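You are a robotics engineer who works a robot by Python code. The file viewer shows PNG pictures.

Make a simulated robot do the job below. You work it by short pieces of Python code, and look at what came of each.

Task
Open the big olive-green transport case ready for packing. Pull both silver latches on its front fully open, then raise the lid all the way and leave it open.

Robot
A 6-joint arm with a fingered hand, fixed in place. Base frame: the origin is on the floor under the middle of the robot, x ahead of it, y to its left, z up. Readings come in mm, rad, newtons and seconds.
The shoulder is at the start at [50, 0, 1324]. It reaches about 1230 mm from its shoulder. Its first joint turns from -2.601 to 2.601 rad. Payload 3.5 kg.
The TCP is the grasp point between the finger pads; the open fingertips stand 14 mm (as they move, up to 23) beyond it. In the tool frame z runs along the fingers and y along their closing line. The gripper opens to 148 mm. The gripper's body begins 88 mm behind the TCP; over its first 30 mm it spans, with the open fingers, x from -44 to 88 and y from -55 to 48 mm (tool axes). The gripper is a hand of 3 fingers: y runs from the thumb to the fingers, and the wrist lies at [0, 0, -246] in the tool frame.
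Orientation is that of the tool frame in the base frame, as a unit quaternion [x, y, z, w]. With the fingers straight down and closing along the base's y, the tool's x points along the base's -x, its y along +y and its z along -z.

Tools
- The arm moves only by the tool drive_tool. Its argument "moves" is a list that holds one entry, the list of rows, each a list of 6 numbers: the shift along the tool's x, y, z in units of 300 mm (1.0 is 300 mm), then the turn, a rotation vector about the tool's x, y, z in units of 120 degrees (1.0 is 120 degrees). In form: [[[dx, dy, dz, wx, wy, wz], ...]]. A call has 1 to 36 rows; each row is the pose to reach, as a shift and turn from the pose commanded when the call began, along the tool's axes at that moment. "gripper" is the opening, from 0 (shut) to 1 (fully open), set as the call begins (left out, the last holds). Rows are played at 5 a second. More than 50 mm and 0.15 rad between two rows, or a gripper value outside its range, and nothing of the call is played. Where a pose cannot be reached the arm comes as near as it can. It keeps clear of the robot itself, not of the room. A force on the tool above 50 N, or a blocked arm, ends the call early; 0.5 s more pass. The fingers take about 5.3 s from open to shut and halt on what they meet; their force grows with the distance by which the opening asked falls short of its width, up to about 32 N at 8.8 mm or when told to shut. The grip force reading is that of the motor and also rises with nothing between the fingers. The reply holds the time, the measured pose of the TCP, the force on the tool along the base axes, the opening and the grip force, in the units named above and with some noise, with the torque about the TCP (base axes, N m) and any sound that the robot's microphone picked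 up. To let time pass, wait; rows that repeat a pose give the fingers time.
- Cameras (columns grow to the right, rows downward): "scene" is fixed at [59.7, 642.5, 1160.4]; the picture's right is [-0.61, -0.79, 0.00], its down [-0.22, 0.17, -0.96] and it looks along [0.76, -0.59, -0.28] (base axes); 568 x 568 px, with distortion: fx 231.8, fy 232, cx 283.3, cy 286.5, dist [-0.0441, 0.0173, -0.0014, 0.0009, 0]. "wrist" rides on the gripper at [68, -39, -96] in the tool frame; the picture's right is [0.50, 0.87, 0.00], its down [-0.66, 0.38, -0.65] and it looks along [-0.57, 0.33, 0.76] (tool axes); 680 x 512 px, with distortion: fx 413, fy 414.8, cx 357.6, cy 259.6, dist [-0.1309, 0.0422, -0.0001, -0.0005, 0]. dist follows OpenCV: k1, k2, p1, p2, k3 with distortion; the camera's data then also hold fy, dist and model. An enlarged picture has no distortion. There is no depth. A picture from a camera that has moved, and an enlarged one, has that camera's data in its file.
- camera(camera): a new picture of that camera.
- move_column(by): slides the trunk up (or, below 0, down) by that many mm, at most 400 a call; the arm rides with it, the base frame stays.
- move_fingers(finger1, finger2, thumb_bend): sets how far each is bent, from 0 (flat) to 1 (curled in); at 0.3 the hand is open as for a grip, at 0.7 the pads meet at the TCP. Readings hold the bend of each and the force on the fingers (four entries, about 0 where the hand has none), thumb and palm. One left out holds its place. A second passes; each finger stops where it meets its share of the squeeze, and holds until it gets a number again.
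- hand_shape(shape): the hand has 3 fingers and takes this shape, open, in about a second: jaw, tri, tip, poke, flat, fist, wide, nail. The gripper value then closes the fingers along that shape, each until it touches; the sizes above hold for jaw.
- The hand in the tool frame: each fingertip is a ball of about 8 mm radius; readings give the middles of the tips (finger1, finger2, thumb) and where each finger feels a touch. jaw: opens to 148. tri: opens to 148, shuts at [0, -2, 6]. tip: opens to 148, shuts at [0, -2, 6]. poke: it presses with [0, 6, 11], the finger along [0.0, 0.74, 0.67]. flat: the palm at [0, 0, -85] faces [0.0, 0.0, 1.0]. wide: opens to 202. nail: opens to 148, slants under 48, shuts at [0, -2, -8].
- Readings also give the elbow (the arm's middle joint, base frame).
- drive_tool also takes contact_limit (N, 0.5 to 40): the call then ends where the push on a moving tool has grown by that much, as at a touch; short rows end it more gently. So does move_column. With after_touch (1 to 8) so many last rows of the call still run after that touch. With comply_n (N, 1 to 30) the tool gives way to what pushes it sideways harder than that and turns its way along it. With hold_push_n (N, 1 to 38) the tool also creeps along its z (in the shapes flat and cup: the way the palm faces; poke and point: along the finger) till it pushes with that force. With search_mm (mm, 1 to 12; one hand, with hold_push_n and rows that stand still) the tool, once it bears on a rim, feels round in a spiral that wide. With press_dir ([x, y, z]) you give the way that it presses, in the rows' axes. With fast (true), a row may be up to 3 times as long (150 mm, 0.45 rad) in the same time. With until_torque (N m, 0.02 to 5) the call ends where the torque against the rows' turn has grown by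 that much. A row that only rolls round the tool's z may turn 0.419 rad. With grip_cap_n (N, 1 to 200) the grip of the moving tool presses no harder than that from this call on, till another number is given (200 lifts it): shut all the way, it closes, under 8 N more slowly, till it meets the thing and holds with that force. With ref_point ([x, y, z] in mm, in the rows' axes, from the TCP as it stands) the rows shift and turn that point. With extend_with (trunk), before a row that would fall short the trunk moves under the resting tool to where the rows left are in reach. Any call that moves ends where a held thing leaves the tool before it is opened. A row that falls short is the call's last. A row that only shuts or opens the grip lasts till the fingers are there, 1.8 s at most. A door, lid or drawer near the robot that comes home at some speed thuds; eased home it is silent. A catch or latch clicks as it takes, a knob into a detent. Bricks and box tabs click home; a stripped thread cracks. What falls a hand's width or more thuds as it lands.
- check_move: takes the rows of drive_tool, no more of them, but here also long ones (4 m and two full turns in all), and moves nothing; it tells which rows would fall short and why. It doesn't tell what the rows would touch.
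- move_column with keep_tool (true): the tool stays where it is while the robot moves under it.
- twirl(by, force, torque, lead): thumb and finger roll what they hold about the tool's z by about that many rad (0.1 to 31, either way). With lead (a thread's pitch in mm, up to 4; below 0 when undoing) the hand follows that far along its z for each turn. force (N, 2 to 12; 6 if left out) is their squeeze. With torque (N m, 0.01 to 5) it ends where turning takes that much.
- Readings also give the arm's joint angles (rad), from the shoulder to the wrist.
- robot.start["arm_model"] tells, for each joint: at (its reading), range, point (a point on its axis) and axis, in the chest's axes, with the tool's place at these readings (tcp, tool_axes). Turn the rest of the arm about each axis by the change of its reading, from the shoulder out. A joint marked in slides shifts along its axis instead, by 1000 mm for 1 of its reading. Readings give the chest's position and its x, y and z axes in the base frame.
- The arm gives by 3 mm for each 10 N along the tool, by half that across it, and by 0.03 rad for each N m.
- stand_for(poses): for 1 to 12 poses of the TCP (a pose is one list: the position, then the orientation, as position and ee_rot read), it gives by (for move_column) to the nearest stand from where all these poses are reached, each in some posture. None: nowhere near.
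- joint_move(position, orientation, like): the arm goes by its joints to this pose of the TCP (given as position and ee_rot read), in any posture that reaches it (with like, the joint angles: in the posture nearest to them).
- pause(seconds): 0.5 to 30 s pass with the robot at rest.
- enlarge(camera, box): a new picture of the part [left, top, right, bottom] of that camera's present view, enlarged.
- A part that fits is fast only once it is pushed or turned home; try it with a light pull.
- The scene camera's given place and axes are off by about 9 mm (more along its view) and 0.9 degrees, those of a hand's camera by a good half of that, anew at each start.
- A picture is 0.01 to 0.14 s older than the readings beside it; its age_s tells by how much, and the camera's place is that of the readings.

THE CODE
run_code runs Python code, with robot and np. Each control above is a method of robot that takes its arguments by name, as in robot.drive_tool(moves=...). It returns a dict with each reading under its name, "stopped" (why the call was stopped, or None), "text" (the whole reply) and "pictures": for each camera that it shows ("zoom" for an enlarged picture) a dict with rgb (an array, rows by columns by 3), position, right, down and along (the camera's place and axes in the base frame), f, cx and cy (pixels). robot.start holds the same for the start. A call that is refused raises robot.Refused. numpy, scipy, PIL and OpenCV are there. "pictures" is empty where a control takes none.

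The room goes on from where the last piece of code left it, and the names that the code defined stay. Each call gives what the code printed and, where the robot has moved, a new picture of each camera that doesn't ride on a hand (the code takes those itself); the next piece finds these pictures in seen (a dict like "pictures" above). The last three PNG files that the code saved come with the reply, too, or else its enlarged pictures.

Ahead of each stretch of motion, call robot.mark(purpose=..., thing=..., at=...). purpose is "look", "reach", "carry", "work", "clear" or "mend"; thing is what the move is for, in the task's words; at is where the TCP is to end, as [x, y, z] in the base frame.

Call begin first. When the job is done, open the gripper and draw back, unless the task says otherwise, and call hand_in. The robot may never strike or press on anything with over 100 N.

Request:
begin()

```text
The code runs in /workdir/runs/start0.
time_s: 0.0
position: [204.7, 551.0, 1078.1]
ee_rot: [0.0, 1.0, 0.0, 0.0]
wrist_force: [0.2, -0.2, 0.2]
moment: [0.0, 0.0, 0.01]
width: 147.7
grip_force: 0.1
shape: jaw
bend: [0.3, 0.3, 0.3]
finger forces: [0.0, 0.0, 0.0, 0.0, 0.1, 0.0]
fingertips: [[70.8, 40.9, 6.6], [-71.3, 41.0, 5.8], [-0.1, -82.4, 5.6]]
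joint angles: [-1.297, 0.0, 0.075, 0.058, 0.0, -1.571, -0.274]
elbow: [177.5, 457.0, 1325.6]
trunk travel left (down, up): [-839.0, 131.0]
chest position: [0.8, 0.1, 1322.7]
chest axes: [[1.0, 0.0, 0.0], [0.0, 1.0, -0.0001], [0.0, 0.0001, 1.0]]
at 0 s; pictures: scene
```

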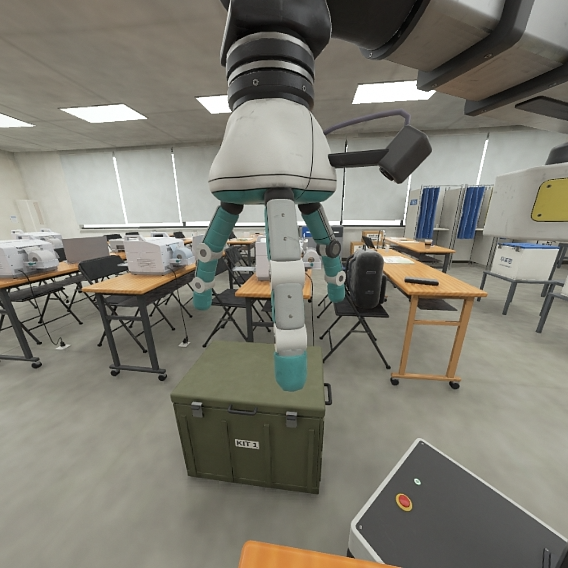

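```python
from PIL import Image
import json
s=robot.start
for k,v in s.items():
    if k not in('pictures',): print(k,v)
for k,p in s['pictures'].items():
    print(k,{a:b for a,b in p.items() if a!='rgb'})
r=robot.enlarge(camera='scene',box=[160,330,350,520]); Z0=r['pictures']['zoom']
print({a:b for a,b in Z0.items() if a!='rgb'}, Z0['rgb'].shape)
Image.fromarray(Z0['rgb']).save('z0.png')
r=robot.camera(camera='wrist'); W0=r['pictures']['wrist']
print({a:b for a,b in W0.items() if a!='rgb'})
Image.fromarray(W0['rgb']).save('w0.png')
```

```text
stopped None
text time_s: 0.0
position: [204.7, 551.0, 1078.1]
ee_rot: [0.0, 1.0, 0.0, 0.0]
wrist_force: [0.2, -0.2, 0.2]
moment: [0.0, 0.0, 0.01]
width: 147.7
grip_force: 0.1
shape: jaw
bend: [0.3, 0.3, 0.3]
finger forces: [0.0, 0.0, 0.0, 0.0, 0.1, 0.0]
fingertips: [[70.8, 40.9, 6.6], [-71.3, 41.0, 5.8], [-0.1, -82.4, 5.6]]
joint angles: [-1.297, 0.0, 0.075, 0.058, 0.0, -1.571, -0.274]
elbow: [177.5, 457.0, 1325.6]
trunk travel left (down, up): [-839.0, 131.0]
chest position: [0.8, 0.1, 1322.7]
chest axes: [[1.0, 0.0, 0.0], [0.0, 1.0, -0.0001], [0.0, 0.0001, 1.0]]
time_s 0.0
position [204.7, 551.0, 1078.1]
ee_rot [0.0, 1.0, 0.0, 0.0]
wrist_force [0.2, -0.2, 0.2]
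moment [0.0, 0.0, 0.01]
width 147.7
grip_force 0.1
shape jaw
bend [0.3, 0.3, 0.3]
finger forces [0.0, 0.0, 0.0, 0.0, 0.1, 0.0]
fingertips [[70.8, 40.9, 6.6], [-71.3, 41.0, 5.8], [-0.1, -82.4, 5.6]]
joint angles [-1.297, 0.0, 0.075, 0.058, 0.0, -1.571, -0.274]
elbow [177.5, 457.0, 1325.6]
trunk travel left (down, up) [-839.0, 131.0]
chest position [0.8, 0.1, 1322.7]
chest axes [[1.0, 0.0, 0.0], [0.0, 1.0, -0.0001], [0.0, 0.0001, 1.0]]
arm_model {'at': [-1.29643, 0.0, 0.07505, 0.05725, 0.0, -1.5708, -0.27437], 'range': [[-2.56563, 2.56563], [0.0, 0.0], [0.0, 0.27925], [0.0, 0.27925], [-2.86234, 2.86234], [-2.00713, 2.00713], [-3.00197, 3.00197]], 'point': [[50.0, -0.2, -109.9], [50.0, -0.2, 0.1], [157.1, 380.2, 0.1], [178.0, 454.5, 0.1], [178.0, 454.5, 0.1], [205.1, 550.7, 0.1], [205.1, 550.7, -64.9]], 'axis': [[0.0, 0.0001, -1.0], [0.0, 0.0, 0.0], [0.271, 0.9626, 0.0001], [0.271, 0.9626, 0.0001], [0.271, 0.9626, 0.0001], [0.9626, -0.271, 0.0], [0.0, 0.0001, -1.0]], 'slides': [False, False, True, True, False, False, False], 'tcp': [205.1, 550.8, -245.5], 'tool_axes': [[-1.0, 0.0, 0.0], [0.0, 1.0, 0.0001], [0.0, 0.0001, -1.0]]}
scene {'position': array([  59.7,  642.5, 1160.4]), 'right': array([-0.6135, -0.7897,  0.    ]), 'down': array([-0.2231,  0.1733, -0.9593]), 'along': array([ 0.7575, -0.5885, -0.2825]), 'f': 231.8, 'cx': 283.3, 'cy': 286.5, 'fy': 232.0, 'dist': array([-0.0441,  0.0173, -0.0014,  0.0009,  0.    ]), 'model': 'radial', 'age_s': 0.02}
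wrist {'position': array([ 136.5,  511.8, 1173.6]), 'right': array([-0.4998,  0.8661, -0.0011]), 'down': array([0.6557, 0.3791, 0.6529]), 'along': array([ 0.5659,  0.3256, -0.7575]), 'f': 413.0, 'cx': 357.6, 'cy': 259.6, 'fy': 414.8, 'dist': array([-1.309e-01,  4.220e-02, -1.000e-04, -5.000e-04,  0.000e+00]), 'model': 'radial', 'age_s': 0.024}
{'position': array([  59.7,  642.5, 1160.4]), 'right': array([-0.6135, -0.7897,  0.    ]), 'down': array([-0.2231,  0.1733, -0.9593]), 'along': array([ 0.7575, -0.5885, -0.2825]), 'f': 665.6, 'cx': 368.8, 'cy': -125.3, 'age_s': 0.02} (568, 568, 3)
{'position': array([ 136.5,  511.8, 1173.6]), 'right': array([-0.4998,  0.8661, -0.0011]), 'down': array([0.6557, 0.3791, 0.6529]), 'along': array([ 0.5659,  0.3256, -0.7575]), 'f': 413.0, 'cx': 357.6, 'cy': 259.6, 'fy': 414.8, 'dist': array([-1.309e-01,  4.220e-02, -1.000e-04, -5.000e-04,  0.000e+00]), 'model': 'radial', 'age_s': 0.024}
at 0 s; pictures: z0.png, w0.png
```

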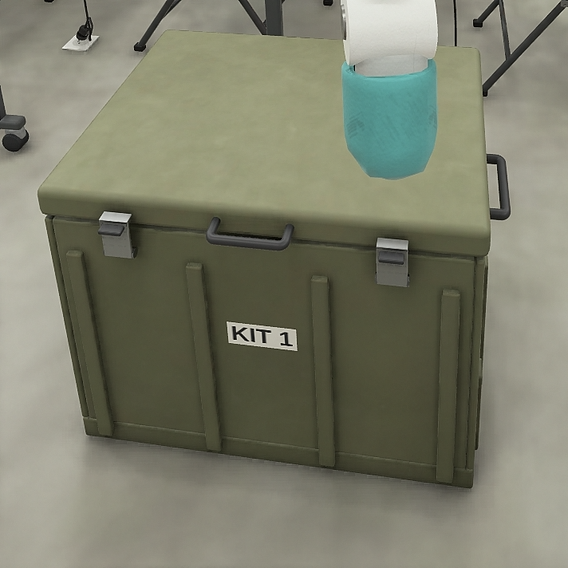

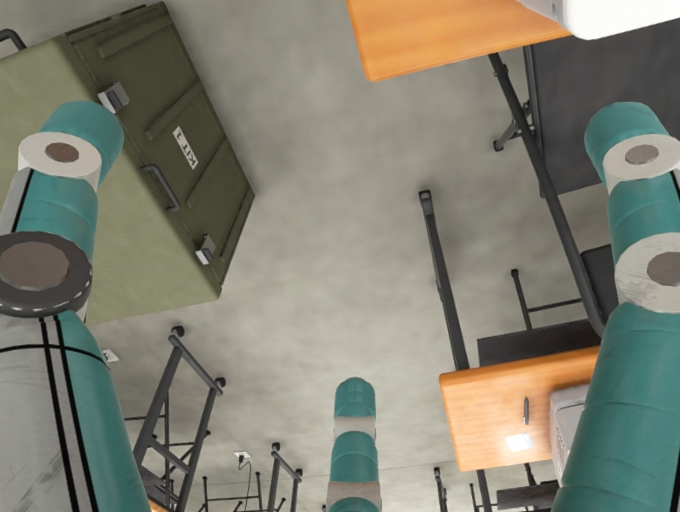

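```python
def zoom(cam,box,name=None):
    r=robot.enlarge(camera=cam,box=box); Z=r['pictures']['zoom']
    if name: Image.fromarray(Z['rgb']).save(name)
    return Z
ZL=zoom('scene',[180,395,216,431],'zl.png')
ZR=zoom('scene',[273,401,309,437],'zr.png')
ZW=zoom('wrist',[80,70,280,280],'zw.png')
print(ZW['rgb'].shape,{a:b for a,b in ZW.items() if a!='rgb'})
```

```text
(513, 680, 3) {'position': array([ 136.5,  511.8, 1173.6]), 'right': array([-0.4998,  0.8661, -0.0011]), 'down': array([0.6557, 0.3791, 0.6529]), 'along': array([ 0.5659,  0.3256, -0.7575]), 'f': 939.9, 'cx': 769.9, 'cy': 464.3, 'age_s': 0.024}
at 0 s; pictures: zl.png, zr.png, zw.png
```

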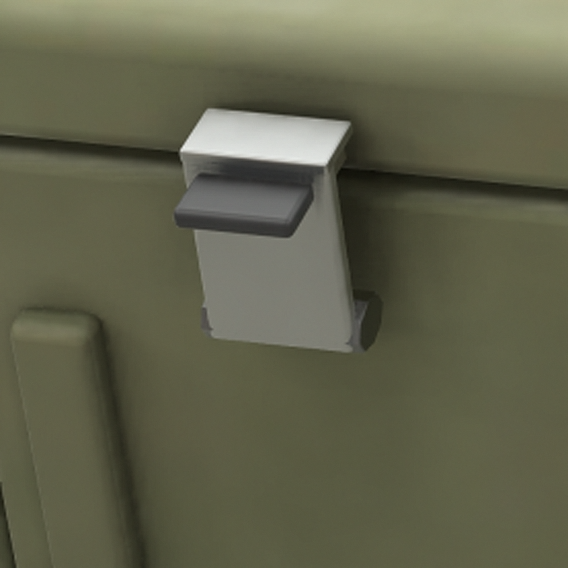

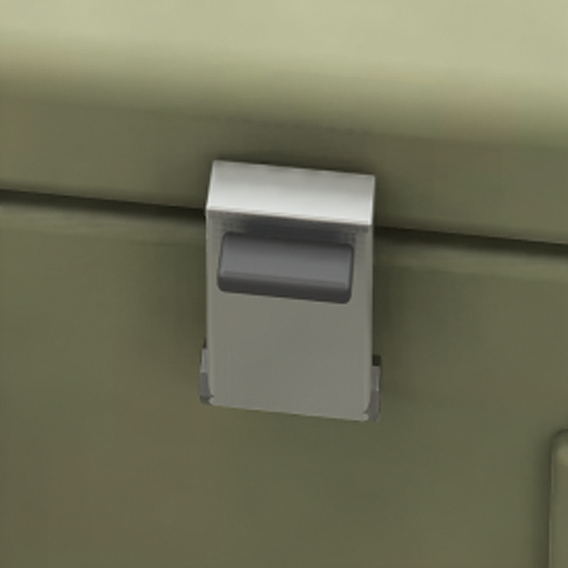

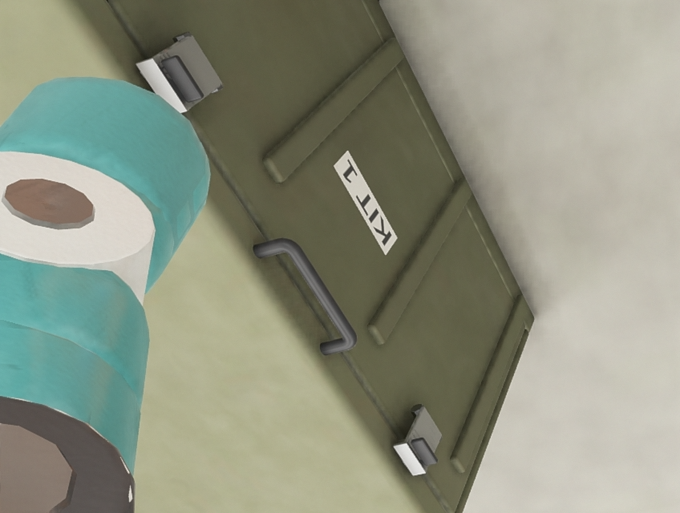

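```python
import cv2
from scipy.spatial.transform import Rotation as Rot
from scipy.optimize import least_squares
np.set_printoptions(precision=3,suppress=True,linewidth=150)
def ray(P,u,v):
    if 'dist' in P and P['dist'] is not None:
        K=np.array([[P['f'],0,P['cx']],[0,P.get('fy',P['f']),P['cy']],[0,0,1]])
        x,y=cv2.undistortPoints(np.array([[[u,v]]],float),K,np.array(P['dist'])).ravel()
    else:
        x,y=(u-P['cx'])/P['f'],(v-P['cy'])/P['f']
    d=x*np.array(P['right'])+y*np.array(P['down'])+np.array(P['along'])
    return np.array(P['position'],float),d/np.linalg.norm(d)
def proj(P,X):
    X=np.atleast_2d(X)-P['position']
    c=np.stack([X@P['right'],X@P['down'],X@P['along']],1)
    if 'dist' in P:
        K=np.array([[P['f'],0,P['cx']],[0,P.get('fy',P['f']),P['cy']],[0,0,1]])
        return cv2.projectPoints(c,np.zeros(3),np.zeros(3),K,np.array(P['dist']))[0].reshape(-1,2)
    return np.stack([c[:,0]/c[:,2]*P['f']+P['cx'],c[:,1]/c[:,2]*P['f']+P['cy']],1)
def onplane(P,u,v,n,d):
    o,r=ray(P,u,v); n=np.array(n,float); return o+r*(d-o@n)/(r@n)
def tri(obs):
    A=np.zeros((3,3));b=np.zeros(3);L=[]
    for P,u,v in obs:
        o,d=ray(P,u,v);M=np.eye(3)-np.outer(d,d);A+=M;b+=M@o;L.append((o,M))
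    X=np.linalg.solve(A,b)
    return X,[round(float(np.linalg.norm(M@(X-o))),1) for o,M in L]
bl=onplane(Z0,86,434,[0,0,1],0); br=onplane(Z0,472,488,[0,0,1],0)
print(bl,br,np.linalg.norm(bl-br))
print(onplane(ZW,535,318,[0,0,1],0), onplane(W0,163,1,[0,0,1],0), onplane(ZW,380,3,[0,0,1],0))
print('latch L top front left',tri([(ZL,180,152),(ZW,412,475)]))
print('latch L top front right',tri([(ZL,327,166),(ZW,407,443)]))
print('latch R top front left',tri([(ZR,207,208),(ZW,186,111)]))
print('latch R top front right',tri([(ZR,372,224),(ZW,152,59)]))
e=(bl-br)/np.linalg.norm(bl-br); n=np.cross([0,0,1],e); print(e,n)
for off in (0,20):
  d=bl@n+off
  for nm,P,u,v in [('L tfl',ZL,180,152),('L tfr',ZL,327,166),('L tbl',ZL,208,108),('L tbr',ZL,352,122),('L bl',ZL,211,337),('L br',ZL,352,351),('R tfl',ZR,207,208),('R tfr',ZR,372,224),('R tbl',ZR,214,160),('R tbr',ZR,375,175),('R bl',ZR,211,405),('R br',ZR,367,421),('lid l',Z0,38,192),('lid r',Z0,490,235),('h l',Z0,216,221),('h r',Z0,289,229)]:
    print(off,nm,onplane(P,u,v,n,d))
ZW_L=zoom('wrist',[185,230,235,270],'zwl.png')
ZW_R=zoom('wrist',[90,78,140,118],'zwr.png')
ZH=zoom('scene',[222,392,262,432],'zh.png')
```

```text
[945.188 528.07    0.   ] [514.15   94.088   0.   ] 611.6653641131255
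[941.008 580.309   0.   ] [508.996 150.786   0.   ] [628.185 272.451   0.   ]
latch L top front left (array([739.385, 509.592, 573.237]), [6.5, 6.5])
latch L top front right (array([666.075, 497.281, 616.904]), [5.5, 5.5])
latch R top front left (array([476.307, 315.268, 623.536]), [5.6, 5.6])
latch R top front right (array([452.786, 295.34 , 626.387]), [5.9, 5.9])
[0.705 0.71  0.   ] [-0.71   0.705  0.   ]
0 L tfl [893.13  475.656 430.484]
0 L tfr [863.715 446.041 430.719]
0 L tbl [886.197 468.676 446.143]
0 L tbr [857.594 439.877 446.197]
0 L bl [892.108 474.627 368.118]
0 L br [863.384 445.707 368.468]
0 R tfl [616.385 197.021 432.192]
0 R tfr [586.946 167.381 432.34 ]
0 R tbl [615.171 195.799 447.486]
0 R tbr [586.596 167.029 447.738]
0 R bl [615.506 196.137 368.898]
0 R br [587.114 167.55  369.092]
0 lid l [953.533 536.472 468.735]
0 lid r [512.236  92.161 469.308]
0 h l [772.079 353.778 448.62 ]
0 h r [700.197 281.405 447.212]
20 L tfl [869.616 480.363 451.077]
20 L tfr [841.032 451.583 451.305]
20 L tbl [862.88  473.58  466.294]
20 L tbr [835.083 445.593 466.346]
20 L bl [868.623 479.363 390.47 ]
20 L br [840.71  451.259 390.811]
20 R tfl [600.68  209.59  452.737]
20 R tfr [572.071 180.786 452.881]
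20 R tbl [599.5   208.402 467.599]
20 R tbr [571.731 180.443 467.844]
20 R bl [599.826 208.73  391.229]
20 R br [572.234 180.95  391.417]
20 lid l [928.316 539.463 488.249]
20 lid r [499.469 107.687 488.806]
20 h l [751.981 361.924 468.701]
20 h r [682.127 291.593 467.333]
at 0 s; pictures: zwl.png, zwr.png, zh.png
```

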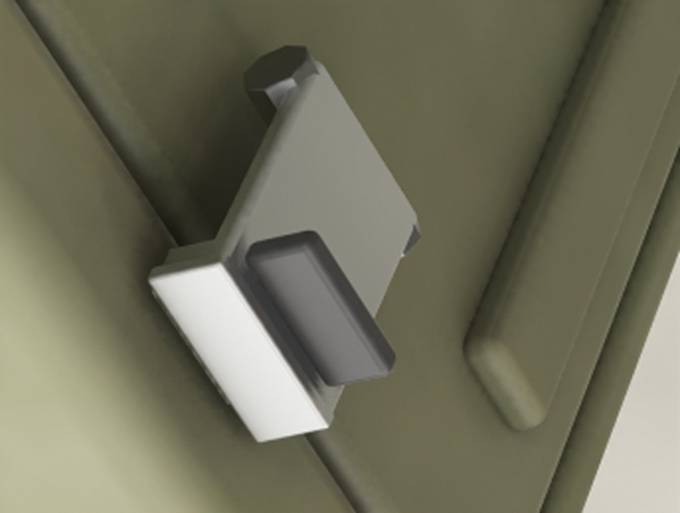

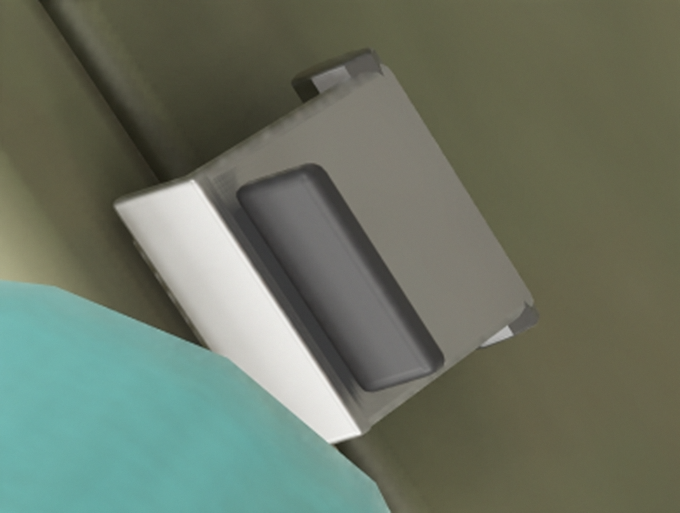

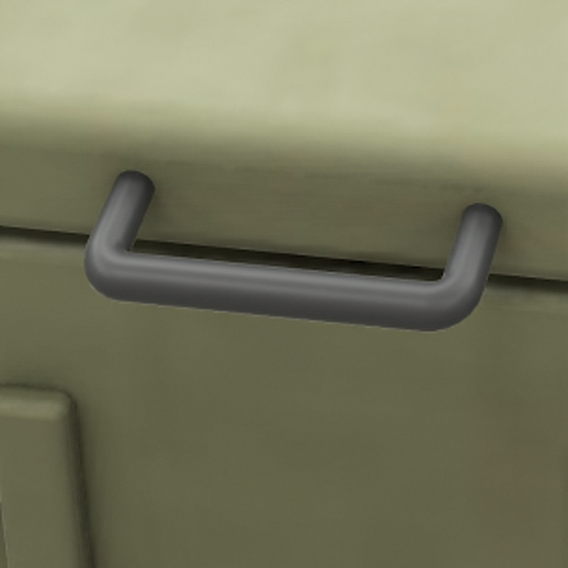

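```python
S0=robot.start['pictures']['scene']
print('table corner',tri([(S0,243,540),(W0,367,82)]))
for z in (700,740):
    print(z,[onplane(W0,u,v,[0,0,1],z) for u,v in [(367,82),(347,0),(570,37),(440,374),(460,471),(600,347)]])
    print(z,[onplane(S0,u,v,[0,0,1],z) for u,v in [(243,540),(238,567),(395,566)]])
for z in (470,485):
    print(z,[onplane(Z0,u,v,[0,0,1],z) for u,v in [(38,188),(165,30),(480,48),(490,228)]])
for z in (200,300,400):
    print('base',z,[onplane(S0,u,v,[0,0,1],z) for u,v in [(419,438),(350,525),(567,540)]])
ZA=zoom('scene',[165,330,225,410],'za.png')
ZB=zoom('scene',[180,260,360,400],'zb.png')
Image.fromarray(S0['rgb']).resize((1136,1136),Image.LANCZOS).save('s0.png')
```

```text
table corner (array([231.316, 576.079, 788.321]), [4.0, 4.0])
700 [array([257.499, 593.308, 700.   ]), array([195.533, 532.971, 700.   ]), array([100.351, 756.305, 700.   ]), array([ 670.58 , 1012.153,  700.   ]), array([1041.556, 1377.746,  700.   ]), array([ 447.312, 1240.93 ,  700.   ])]
700 [array([267.294, 558.314, 700.   ]), array([247.331, 576.649, 700.   ]), array([115.475, 403.782, 700.   ])]
740 [array([247.279, 586.424, 740.   ]), array([190.547, 531.183, 740.   ]), array([103.404, 735.654, 740.   ]), array([625.472, 969.893, 740.   ]), array([ 965.115, 1304.609,  740.   ]), array([ 421.061, 1179.348,  740.   ])]
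740 [array([249.258, 565.628, 740.   ]), array([231.03, 582.37, 740.  ]), array([110.629, 424.522, 740.   ])]
470 [array([960.167, 534.855, 470.   ]), array([1277.746,  224.891,  470.   ]), array([ 833.952, -233.438,  470.   ]), array([519.59 ,  84.116, 470.   ])]
485 [array([940.603, 537.194, 485.   ]), array([1251.282,  233.964,  485.   ]), array([ 817.131, -214.407,  485.   ]), array([509.599,  96.248, 485.   ])]
base 200 [array([ 308.369, -338.254,  200.   ]), array([309.993, 171.715, 200.   ]), array([-107.81 , -339.656,  200.   ])]
base 300 [array([ 282.477, -236.134,  300.   ]), array([283.931, 220.735, 300.   ]), array([ -90.369, -237.391,  300.   ])]
base 400 [array([ 256.585, -134.015,  400.   ]), array([257.87 , 269.754, 400.   ]), array([ -72.927, -135.125,  400.   ])]
at 0 s; pictures: za.png, zb.png, s0.png
```

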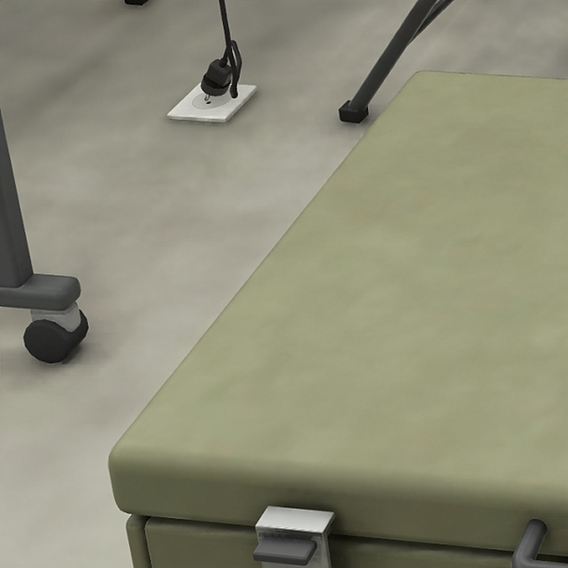

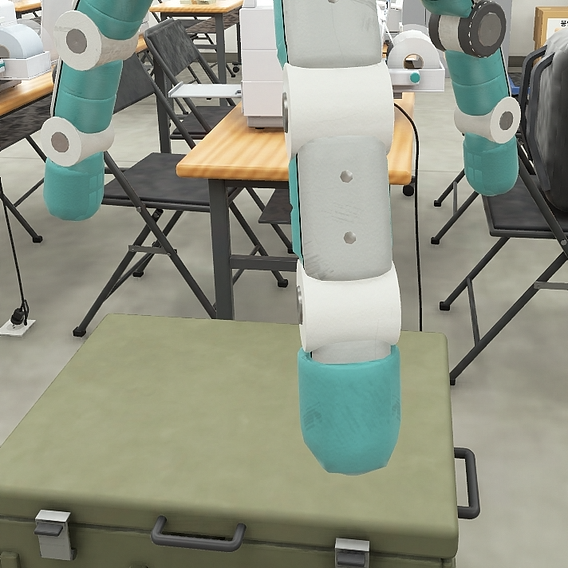

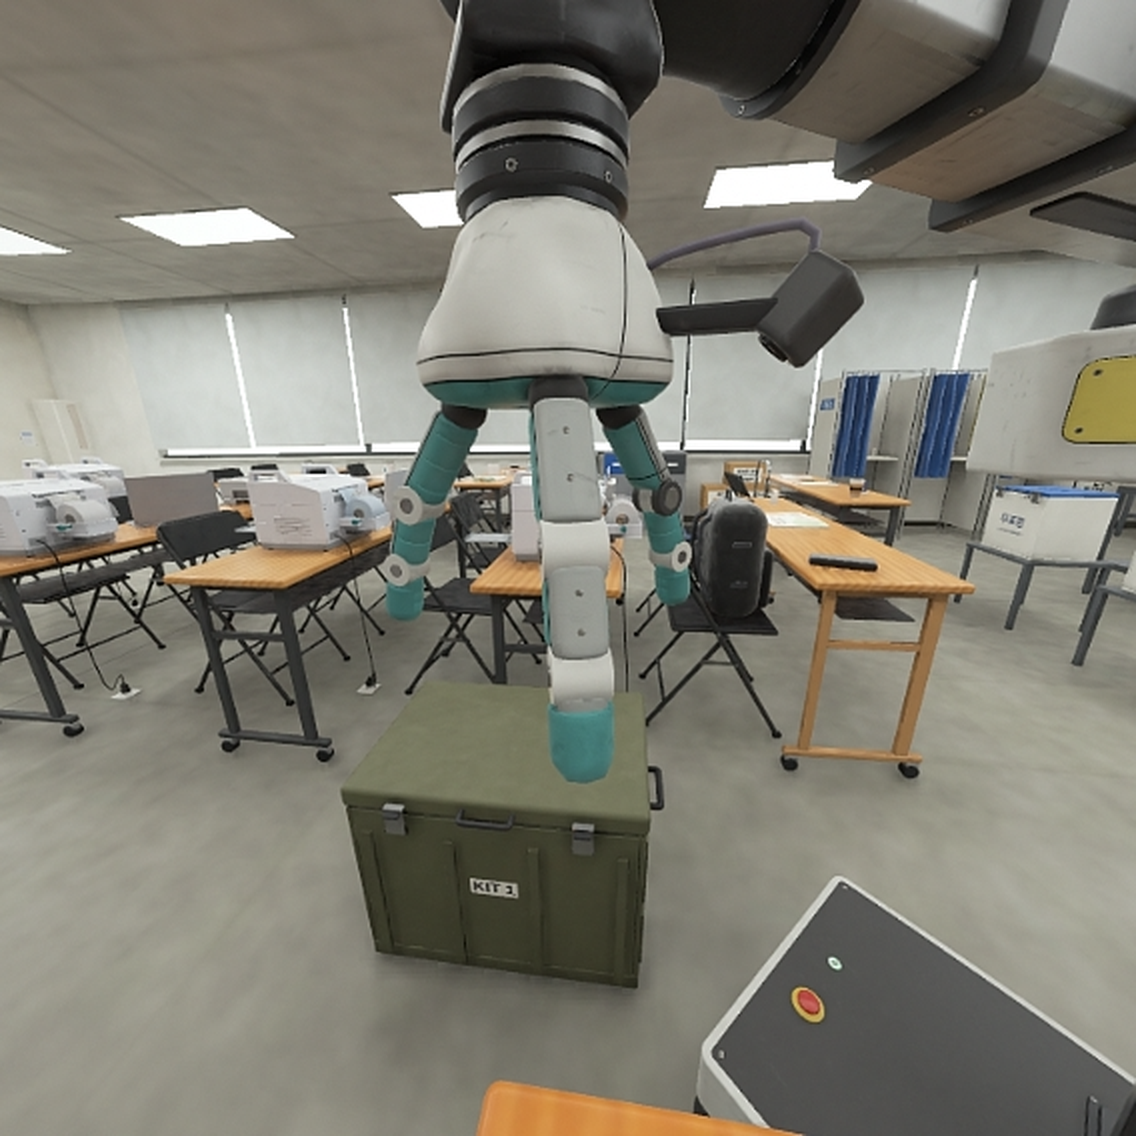

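```python
def rows_from(p0,R0,poses):
    out=[]
    for p,R in poses:
        d=R0.T@(np.array(p)-p0)/300
        w=Rot.from_matrix(R0.T@R).as_rotvec()/np.radians(120)
        out.append([float(x) for x in np.r_[d,w]])
    return out
p0=np.array(s['position']);R0=Rot.from_quat(s['ee_rot']).as_matrix()
ez=np.array([0,0,1.])
def Rtool(tilt,roll=0,yaw=0):
    t=np.radians(tilt)
    z=-n*np.cos(t)-ez*np.sin(t); y=-n*np.sin(t)+ez*np.cos(t); x=np.cross(y,z)
    return Rot.from_rotvec(ez*np.radians(yaw)).as_matrix()@np.stack([x,y,z],1)@Rot.from_rotvec([0,0,np.radians(roll)]).as_matrix()
print(robot.check_move(moves=[rows_from(p0,R0,[(p0+[0,0,-d],R0) for d in (30,60,100,200,400,800)])])['text'])
for roll in (0,60,120,180,-120,-60):
    R=Rtool(35,roll)
    print(roll,np.degrees(Rot.from_matrix(R0.T@R).magnitude()))
    print(robot.check_move(moves=[rows_from(p0,R0,[([540,270,500],R)])])['text'])
    print(robot.stand_for(poses=[[540,270,500]+list(Rot.from_matrix(R).as_quat())])['text'])
```

```text
would fall short: row 1, 2, 3, 4, 5, 6 (row 1: the arm can't take that pose from this posture; short by 30.0 mm and 0.0 rad; the last pose is in reach with the trunk moved by -800.0 mm; with extend_with the robot looks for a place from which the rows are in reach)
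fingertips at the last pose, as now bent (base frame): [[134.0, 592.0, 272.0], [276.0, 592.0, 272.0], [205.0, 469.0, 272.0]]
0 140.14408960645818
would fall short: row 1 (row 1: the arm can't take that pose from this posture; short by 724.0 mm and 2.443 rad; no clear posture reaches the last pose from here; with extend_with the robot looks for a place from which the rows are in reach)
fingertips at the last pose, as now bent (base frame): [[611.0, 300.0, 530.0], [511.0, 199.0, 530.0], [511.0, 300.0, 429.0]]
by: None
60 166.87562179807892
would fall short: row 1 (row 1: the arm can't take that pose from this posture; short by 724.0 mm and 2.915 rad; no clear posture reaches the last pose from here; with extend_with the robot looks for a place from which the rows are in reach)
fingertips at the last pose, as now bent (base frame): [[577.0, 233.0, 564.0], [477.0, 233.0, 463.0], [577.0, 333.0, 463.0]]
by: None
120 114.798776628124
would fall short: row 1 (row 1: the arm can't take that pose from this posture; short by 724.0 mm and 1.99 rad; no clear posture reaches the last pose from here; with extend_with the robot looks for a place from which the rows are in reach)
fingertips at the last pose, as now bent (base frame): [[511.0, 199.0, 530.0], [511.0, 300.0, 429.0], [611.0, 300.0, 530.0]]
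by: None
180 70.04786749926544
would fall short: row 1 (row 1: the arm can't take that pose from this posture; short by 724.0 mm and 1.222 rad; no clear posture reaches the last pose from here; with extend_with the robot looks for a place from which the rows are in reach)
fingertips at the last pose, as now bent (base frame): [[477.0, 233.0, 463.0], [577.0, 333.0, 463.0], [577.0, 233.0, 564.0]]
by: None
-120 56.80734983156577
would fall short: row 1 (row 1: the arm can't take that pose from this posture; short by 724.0 mm and 0.995 rad; no clear posture reaches the last pose from here; with extend_with the robot looks for a place from which the rows are in reach)
fingertips at the last pose, as now bent (base frame): [[511.0, 300.0, 429.0], [611.0, 300.0, 530.0], [511.0, 199.0, 530.0]]
by: None
-60 90.4005502674617
would fall short: row 1 (row 1: the arm can't take that pose from this posture; short by 724.0 mm and 1.571 rad; no clear posture reaches the last pose from here; with extend_with the robot looks for a place from which the rows are in reach)
fingertips at the last pose, as now bent (base frame): [[577.0, 333.0, 463.0], [577.0, 233.0, 564.0], [477.0, 233.0, 463.0]]
by: None
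at 0 s; pictures: scene
```

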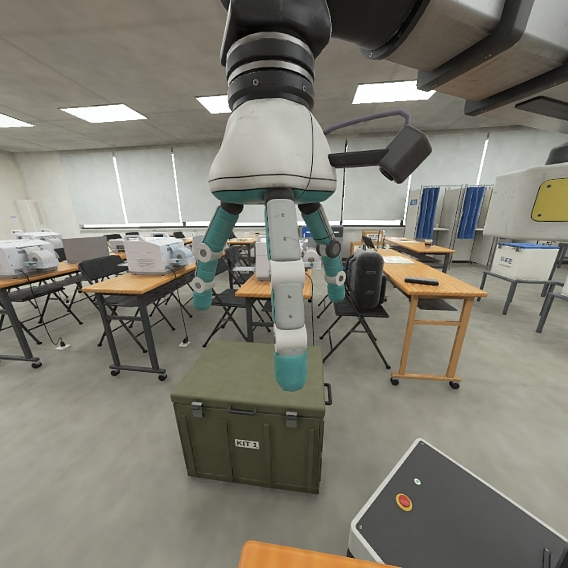

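```python
am=s['arm_model']
def fk(q,chest=np.array(s['chest position'])):
    p=np.array(am['tcp'],float);R=np.array(am['tool_axes']).T
    for i in reversed(range(7)):
        ax=np.array(am['axis'][i],float);d=q[i]-am['at'][i];o=np.array(am['point'][i])
        if np.linalg.norm(ax)<.5: continue
        if am['slides'][i]: p=p+ax*d*1000
        else:
            M=Rot.from_rotvec(ax*d).as_matrix();p=o+M@(p-o);R=M@R
    return p+chest,R
print(fk(s['joint angles']))
for d in (2,5,10,20,-2,-5,-10,-20,-50):
    print(d,robot.check_move(moves=[rows_from(p0,R0,[(p0+[0,0,-d],R0)])])['text'].split('\n')[0])
zs=p0[2]+246
for roll in (0,60,120,180,-120,-60):
    R=Rtool(35,roll); p=np.array([540,270,zs+246*R[2,2]])
    print(roll,robot.check_move(moves=[rows_from(p0,R0,[(p,R)])])['text'].split('\n')[0])
    print(robot.stand_for(poses=[list(p-[0,0,700])+list(Rot.from_matrix(R).as_quat())])['text'],robot.stand_for(poses=[list(p-[0,0,683])+list(Rot.from_matrix(R).as_quat())])['text'])
print([m for m in dir(robot) if not m.startswith('_')])
```

```text
(array([ 205.762,  551.615, 1077.2  ]), array([[-1., -0., -0.],
       [-0.,  1., -0.],
       [ 0., -0., -1.]]))
2 every row is in reach
5 would fall short: row 1 (row 1: the arm can't take that pose from this posture; short by 5.0 mm and 0.0 rad; no clear posture reaches the last pose from here; with extend_with the robot looks for a place from which the rows are in reach)
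10 would fall short: row 1 (row 1: the arm can't take that pose from this posture; short by 10.0 mm and 0.0 rad; no clear posture reaches the last pose from here; with extend_with the robot looks for a place from which the rows are in reach)
20 would fall short: row 1 (row 1: the arm can't take that pose from this posture; short by 20.0 mm and 0.0 rad; no clear posture reaches the last pose from here; with extend_with the robot looks for a place from which the rows are in reach)
-2 every row is in reach
-5 would fall short: row 1 (row 1: the arm can't take that pose from this posture; short by 5.0 mm and 0.0 rad; no clear posture reaches the last pose from here; with extend_with the robot looks for a place from which the rows are in reach)
-10 would fall short: row 1 (row 1: the arm can't take that pose from this posture; short by 10.0 mm and 0.0 rad; no clear posture reaches the last pose from here; with extend_with the robot looks for a place from which the rows are in reach)
-20 would fall short: row 1 (row 1: the arm can't take that pose from this posture; short by 20.0 mm and 0.0 rad; no clear posture reaches the last pose from here; with extend_with the robot looks for a place from which the rows are in reach)
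-50 would fall short: row 1 (row 1: the arm can't take that pose from this posture; short by 51.0 mm and 0.0 rad; the last pose is in reach with the trunk moved by 50.0 mm; with extend_with the robot looks for a place from which the rows are in reach)
0 would fall short: row 1 (row 1: the arm can't take that pose from this posture; short by 442.0 mm and 2.391 rad; another posture of the arm reaches the last pose; with extend_with the robot looks for a place from which the rows are in reach)
by: -700.0 by: None
60 would fall short: row 1 (row 1: the arm can't take that pose from this posture; short by 443.0 mm and 2.88 rad; another posture of the arm reaches the last pose; with extend_with the robot looks for a place from which the rows are in reach)
by: -700.0 by: None
120 would fall short: row 1 (row 1: the arm can't take that pose from this posture; short by 445.0 mm and 1.99 rad; another posture of the arm reaches the last pose; with extend_with the robot looks for a place from which the rows are in reach)
by: -700.0 by: None
180 would fall short: row 1 (row 1: the arm can't take that pose from this posture; short by 446.0 mm and 1.204 rad; another posture of the arm reaches the last pose; with extend_with the robot looks for a place from which the rows are in reach)
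by: -700.0 by: None
-120 would fall short: row 1 (row 1: the arm can't take that pose from this posture; short by 446.0 mm and 0.977 rad; another posture of the arm reaches the last pose; with extend_with the robot looks for a place from which the rows are in reach)
by: -700.0 by: None
-60 would fall short: row 1 (row 1: the arm can't take that pose from this posture; short by 440.0 mm and 1.536 rad; another posture of the arm reaches the last pose; with extend_with the robot looks for a place from which the rows are in reach)
by: -700.0 by: None
['Refused', 'start']
at 0 s; pictures: scene
```

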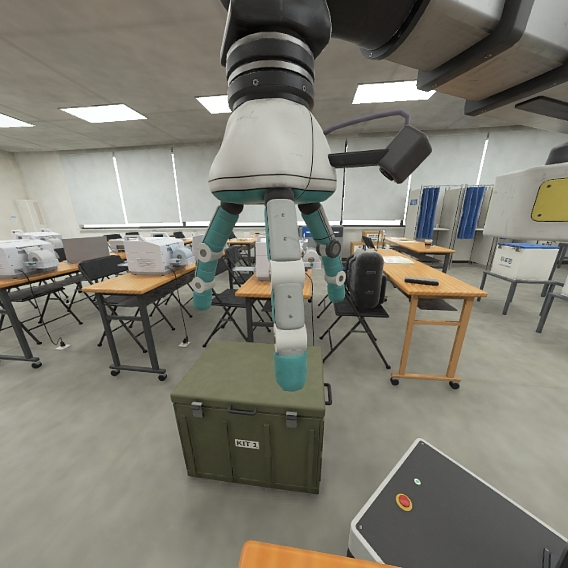

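```python
ZW_K=zoom('wrist',[130,115,230,215],'zwk.png')
ZK=zoom('scene',[228,425,266,463],'zk.png')
ZW_BL=zoom('wrist',[225,170,285,215]); ZW_BR=zoom('wrist',[130,0,190,45])
ZBL=zoom('scene',[175,455,211,491]); ZBR=zoom('scene',[298,470,334,506])
def ik(p,R):
    w=p-246*R[:,2]; psi=np.arctan2(w[1],w[0]-50); rad=np.hypot(w[1],w[0]-50)
    rd=np.array([np.cos(psi),np.sin(psi),0]); lf=np.cross(ez,rd)
    z=R[:,2]; q5=-np.arccos(z@rd); q4=np.arctan2(z@lf,-z[2])
    ext=(rad-439.9)/1000
    q=np.array([-psi,0,ext/2,ext/2,q4,q5,0])
    _,R1=fk(q); q[6]=np.arctan2(R1[:,1]@R[:,0],R1[:,0]@R[:,0])
    return q,rad,w[2]
print(ik(p0,R0))
tabR=np.array([570,225,440.])
for roll in (120,180):
    R=Rtool(18,roll); print(roll,ik(tabR+70*n,R),ik(tabR+390*e,R))
    print(ik(np.array([1117,-28,895.]),Rtool(40,roll)))
def slerp(Ra,Rb,t): return Ra@Rot.from_rotvec(Rot.from_matrix(Ra.T@Rb).as_rotvec()*t).as_matrix()
R1=Rtool(25,120); w1=tabR+70*n-246*R1[:,2]; w0=p0-246*R0[:,2]; print(w1, 'table gap', n@(np.array([245,575,0])-w1))
N=18; poses=[]
for i in range(1,N+1):
    t=min(1,i/17); u=t-0.12*np.sin(2*np.pi*t)/(2*np.pi)
    R=slerp(R0,R1,u); w=w0+(w1-w0)*u; w[2]=w0[2]-{13:3,14:10,15:22,16:40,17:65,18:95}.get(i,0)
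    poses.append((w+246*R[:,2],R))
for p,R in poses: print(p,ik(p,R))
rows1=rows_from(p0,R0,poses)
print(robot.check_move(moves=[rows1])['text'])
```

```text
(array([-1.297,  0.   ,  0.066,  0.066,  0.   , -1.571, -0.274]), np.float64(572.3050672499764), np.float64(1324.1))
120 (array([-0.965,  0.   ,  0.047,  0.047, -1.252, -1.738, -2.563]), np.float64(534.3384306590705), np.float64(516.018180616237)) (array([-0.815,  0.   ,  0.238,  0.238, -1.257, -1.595, -2.61 ]), np.float64(916.384832021864), np.float64(516.018180616237))
(array([-0.112,  0.   ,  0.25 ,  0.25 , -0.749, -1.07 , -3.095]), np.float64(939.1605313109795), np.float64(1053.1257519828887))
180 (array([-0.965,  0.   ,  0.047,  0.047, -1.252, -1.738, -1.516]), np.float64(534.3384306590705), np.float64(516.018180616237)) (array([-0.815,  0.   ,  0.238,  0.238, -1.257, -1.595, -1.563]), np.float64(916.384832021864), np.float64(516.018180616237))
(array([-0.112,  0.   ,  0.25 ,  0.25 , -0.749, -1.07 , -2.048]), np.float64(939.1605313109795), np.float64(1053.1257519828887))
[362.148 431.442 543.964] table gap 184.2824380570018
[ 211.437  528.363 1078.653] (array([-1.28 ,  0.   ,  0.064,  0.064, -0.014, -1.637, -0.375]), np.float64(568.6182803384222), np.float64(1324.1))
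[ 219.717  505.332 1080.347] (array([-1.263,  0.   ,  0.063,  0.063, -0.035, -1.701, -0.479]), np.float64(565.0321969222286), np.float64(1324.1))
[ 229.777  481.767 1083.272] (array([-1.245,  0.   ,  0.061,  0.061, -0.067, -1.765, -0.59 ]), np.float64(561.5083571436953), np.float64(1324.1))
[ 241.873  457.678 1087.552] (array([-1.226,  0.   ,  0.059,  0.059, -0.108, -1.827, -0.71 ]), np.float64(558.0340130347663), np.float64(1324.1))
[ 256.224  433.272 1093.306] (array([-1.206,  0.   ,  0.057,  0.057, -0.163, -1.886, -0.84 ]), np.float64(554.623490045547), np.float64(1324.1))
[ 272.951  408.963 1100.598] (array([-1.184,  0.   ,  0.056,  0.056, -0.23 , -1.939, -0.982]), np.float64(551.3149516256261), np.float64(1324.1))
[ 292.019  385.33  1109.398] (array([-1.162,  0.   ,  0.054,  0.054, -0.31 , -1.982, -1.136]), np.float64(548.1630176331882), np.float64(1324.1))
[ 313.202  363.039 1119.555] (array([-1.139,  0.   ,  0.053,  0.053, -0.402, -2.013, -1.299]), np.float64(545.2286144107793), np.float64(1324.1))
[ 336.086  342.735 1130.795] (array([-1.115,  0.   ,  0.051,  0.051, -0.502, -2.03 , -1.468]), np.float64(542.5681352718639), np.float64(1324.1))
[ 360.115  324.935 1142.75 ] (array([-1.092,  0.   ,  0.05 ,  0.05 , -0.605, -2.03 , -1.637]), np.float64(540.2241917703253), np.float64(1324.1))
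[ 384.666  309.958 1155.018] (array([-1.069,  0.   ,  0.049,  0.049, -0.706, -2.014, -1.801]), np.float64(538.2198173062645), np.float64(1324.1))
[ 409.153  297.895 1167.215] (array([-1.046,  0.   ,  0.048,  0.048, -0.8  , -1.984, -1.955]), np.float64(536.5570558063705), np.float64(1324.1))
[ 433.102  288.64  1176.036] (array([-1.024,  0.   ,  0.048,  0.048, -0.885, -1.943, -2.097]), np.float64(535.2197440309842), np.float64(1321.1))
[ 456.219  281.946 1180.284] (array([-1.003,  0.   ,  0.047,  0.047, -0.96 , -1.894, -2.226]), np.float64(534.1793599184385), np.float64(1314.1))
[ 478.399  277.51  1178.871] (array([-0.983,  0.   ,  0.047,  0.047, -1.025, -1.838, -2.343]), np.float64(533.4023375789299), np.float64(1302.1))
[ 499.709  275.044 1170.802] (array([-0.964,  0.   ,  0.046,  0.046, -1.081, -1.777, -2.451]), np.float64(532.8572941877779), np.float64(1284.1))
[ 520.334  274.329 1155.136] (array([-0.944,  0.   ,  0.046,  0.046, -1.13 , -1.712, -2.552]), np.float64(532.5210096712565), np.float64(1259.1))
[ 520.334  274.329 1125.136] (array([-0.944,  0.   ,  0.046,  0.046, -1.13 , -1.712, -2.552]), np.float64(532.5210096712565), np.float64(1229.1))
would fall short: row 10, 14, 15, 16, 17, 18 (row 10: joint 5 at its end (1 is at the shoulder); short by 31.0 mm and 0.14 rad; no clear posture reaches the last pose from here; it does with the tool turned by [0.314, 0.401, -0.122] rad about the base axes; with extend_with the robot looks for a place from which the rows are in reach)
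fingertips at the last pose, as now bent (base frame): [[487.0, 208.0, 1160.0], [500.0, 295.0, 1048.0], [587.0, 309.0, 1160.0]]
at 0 s; pictures: scene, zwk.png, zk.png
```

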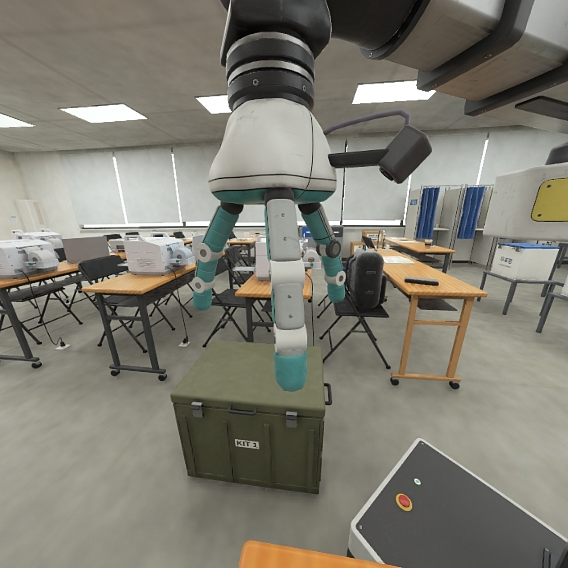

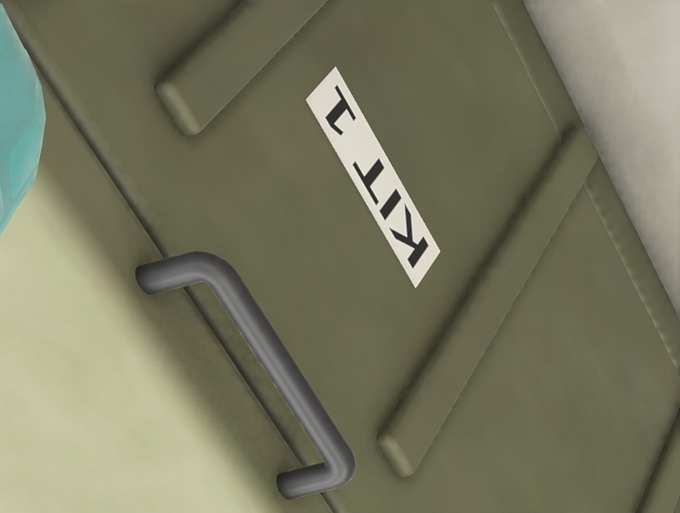

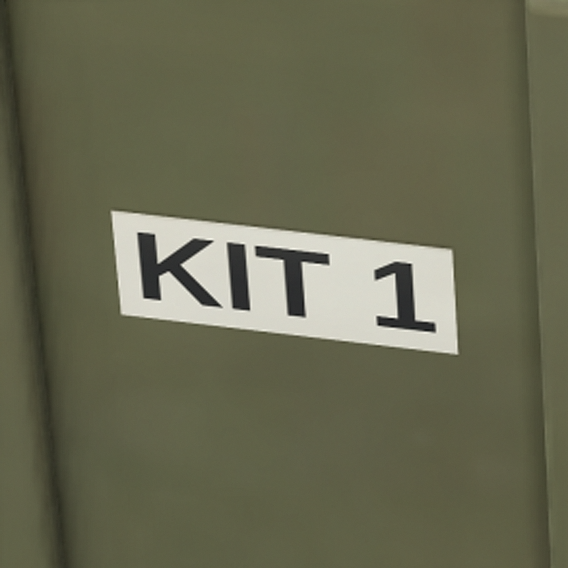

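```python
qa=ik(p0,R0)[0]; qb=ik(tabR+70*n,R1)[0]
poses=[]
for i in range(1,21):
    t=min(1,i/19); u=t-0.12*np.sin(2*np.pi*t)/(2*np.pi)
    _,R=fk(qa+(qb-qa)*u); R=Rot.from_matrix(R).as_matrix()
    w=w0+(w1-w0)*u; w[2]=w0[2]-{15:3,16:10,17:22,18:40,19:65,20:100}.get(i,0)
    poses.append((w+246*R[:,2],R))
def steps(p0,R0,poses):
    P=[(p0,R0)]+poses
    return max(np.linalg.norm(a[0]-b[0]) for a,b in zip(P,P[1:])),max(Rot.from_matrix(a[1].T@b[1]).magnitude() for a,b in zip(P,P[1:]))
print(steps(p0,R0,poses))
robot.mark(purpose='reach',thing='right silver latch',at=[float(x) for x in tabR])
r=robot.drive_tool(moves=[rows_from(p0,R0,poses)],gripper=0.42)
print(r['text']); print('asked',poses[-1][0],Rot.from_matrix(poses[-1][1]).as_quat())
print(robot.check_move(moves=[[[0]*6]])['text'])
W1=robot.camera(camera='wrist')['pictures']['wrist']; Image.fromarray(W1['rgb']).save('w1.png'); r1=r
```

```text
(np.float64(35.0), 0.1310211552746511)
time_s: 3.5
position: [475.8, 336.2, 1167.4]
ee_rot: [-0.601, 0.675, -0.423, 0.063]
wrist_force: [-0.1, -0.3, 1.2]
moment: [0.01, -0.02, 0.0]
width: 62.1
grip_force: 0.2
shape: jaw
bend: [0.53, 0.53, 0.53]
finger forces: [0.0, 0.0, 0.0, 0.0, 0.0, 0.0]
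fingertips: [[33.8, 19.6, 4.8], [-33.8, 19.6, 5.5], [0.5, -39.6, 6.3]]
joint angles: [-1.025, 0.0, 0.056, 0.04, -0.88, -1.682, -2.056]
elbow: [275.2, 370.8, 1322.4]
out of reach, approached as far as the arm can: row 15 (row 15: the arm can't take that pose from this posture; short by 10.0 mm and 0.052 rad)
joints allow a turn about the tool's z of: [5.061, -0.873]
trunk travel left (down, up): [-839.0, 131.0]
chest position: [0.7, 0.2, 1322.5]
chest axes: [[1.0, 0.0, 0.0001], [0.0, 1.0, -0.0002], [-0.0001, 0.0002, 1.0]]
asked [ 520.327  274.328 1120.125] [ 0.67  -0.512  0.533  0.069]
every row is in reach
fingertips at the last pose, as now bent (base frame): [[454.0, 302.0, 1167.0], [473.0, 361.0, 1138.0], [508.0, 336.0, 1190.0]]
at 3 s; pictures: scene, w1.png
```

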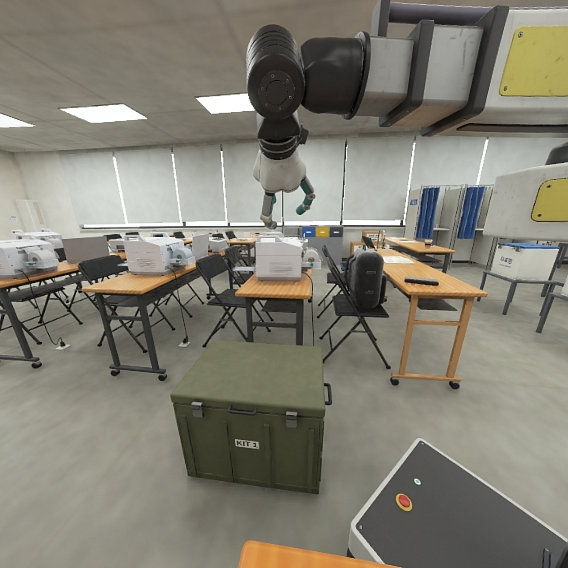

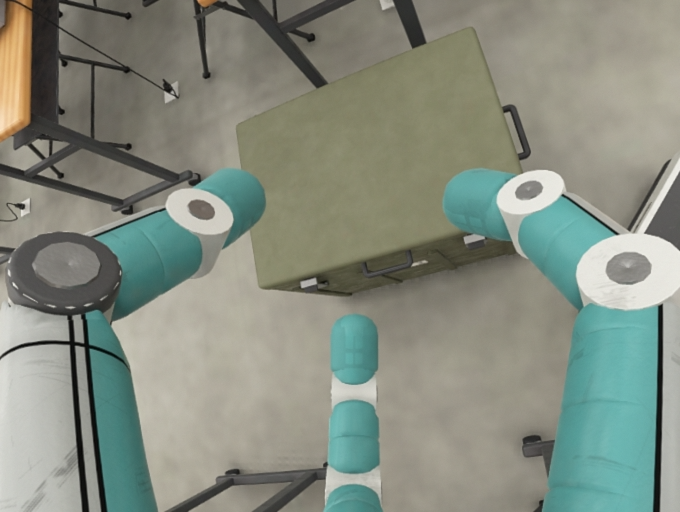

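```python
Z1a=zoom('wrist',[220,15,540,305],'z1a.png')
Z1L=zoom('wrist',[285,262,345,307]); Z1R=zoom('wrist',[445,220,505,265]); Z1H=zoom('wrist',[352,235,432,295]); Z1C=zoom('wrist',[440,15,500,60])
def sheet(ims,name,cols=2):
    h=max(i['rgb'].shape[0] for i in ims);w=max(i['rgb'].shape[1] for i in ims)
    rows=(len(ims)+cols-1)//cols; A=np.zeros((rows*h,cols*w,3),np.uint8)
    for k,i in enumerate(ims):
        a=i['rgb'];A[k//cols*h:k//cols*h+a.shape[0],k%cols*w:k%cols*w+a.shape[1]]=a
    Image.fromarray(A).save(name); print('cell',w,h)
sheet([Z1L,Z1R,Z1H,Z1C],'z1.png')
```

```text
cell 680 513
at 3 s; pictures: z1a.png, z1.png
```

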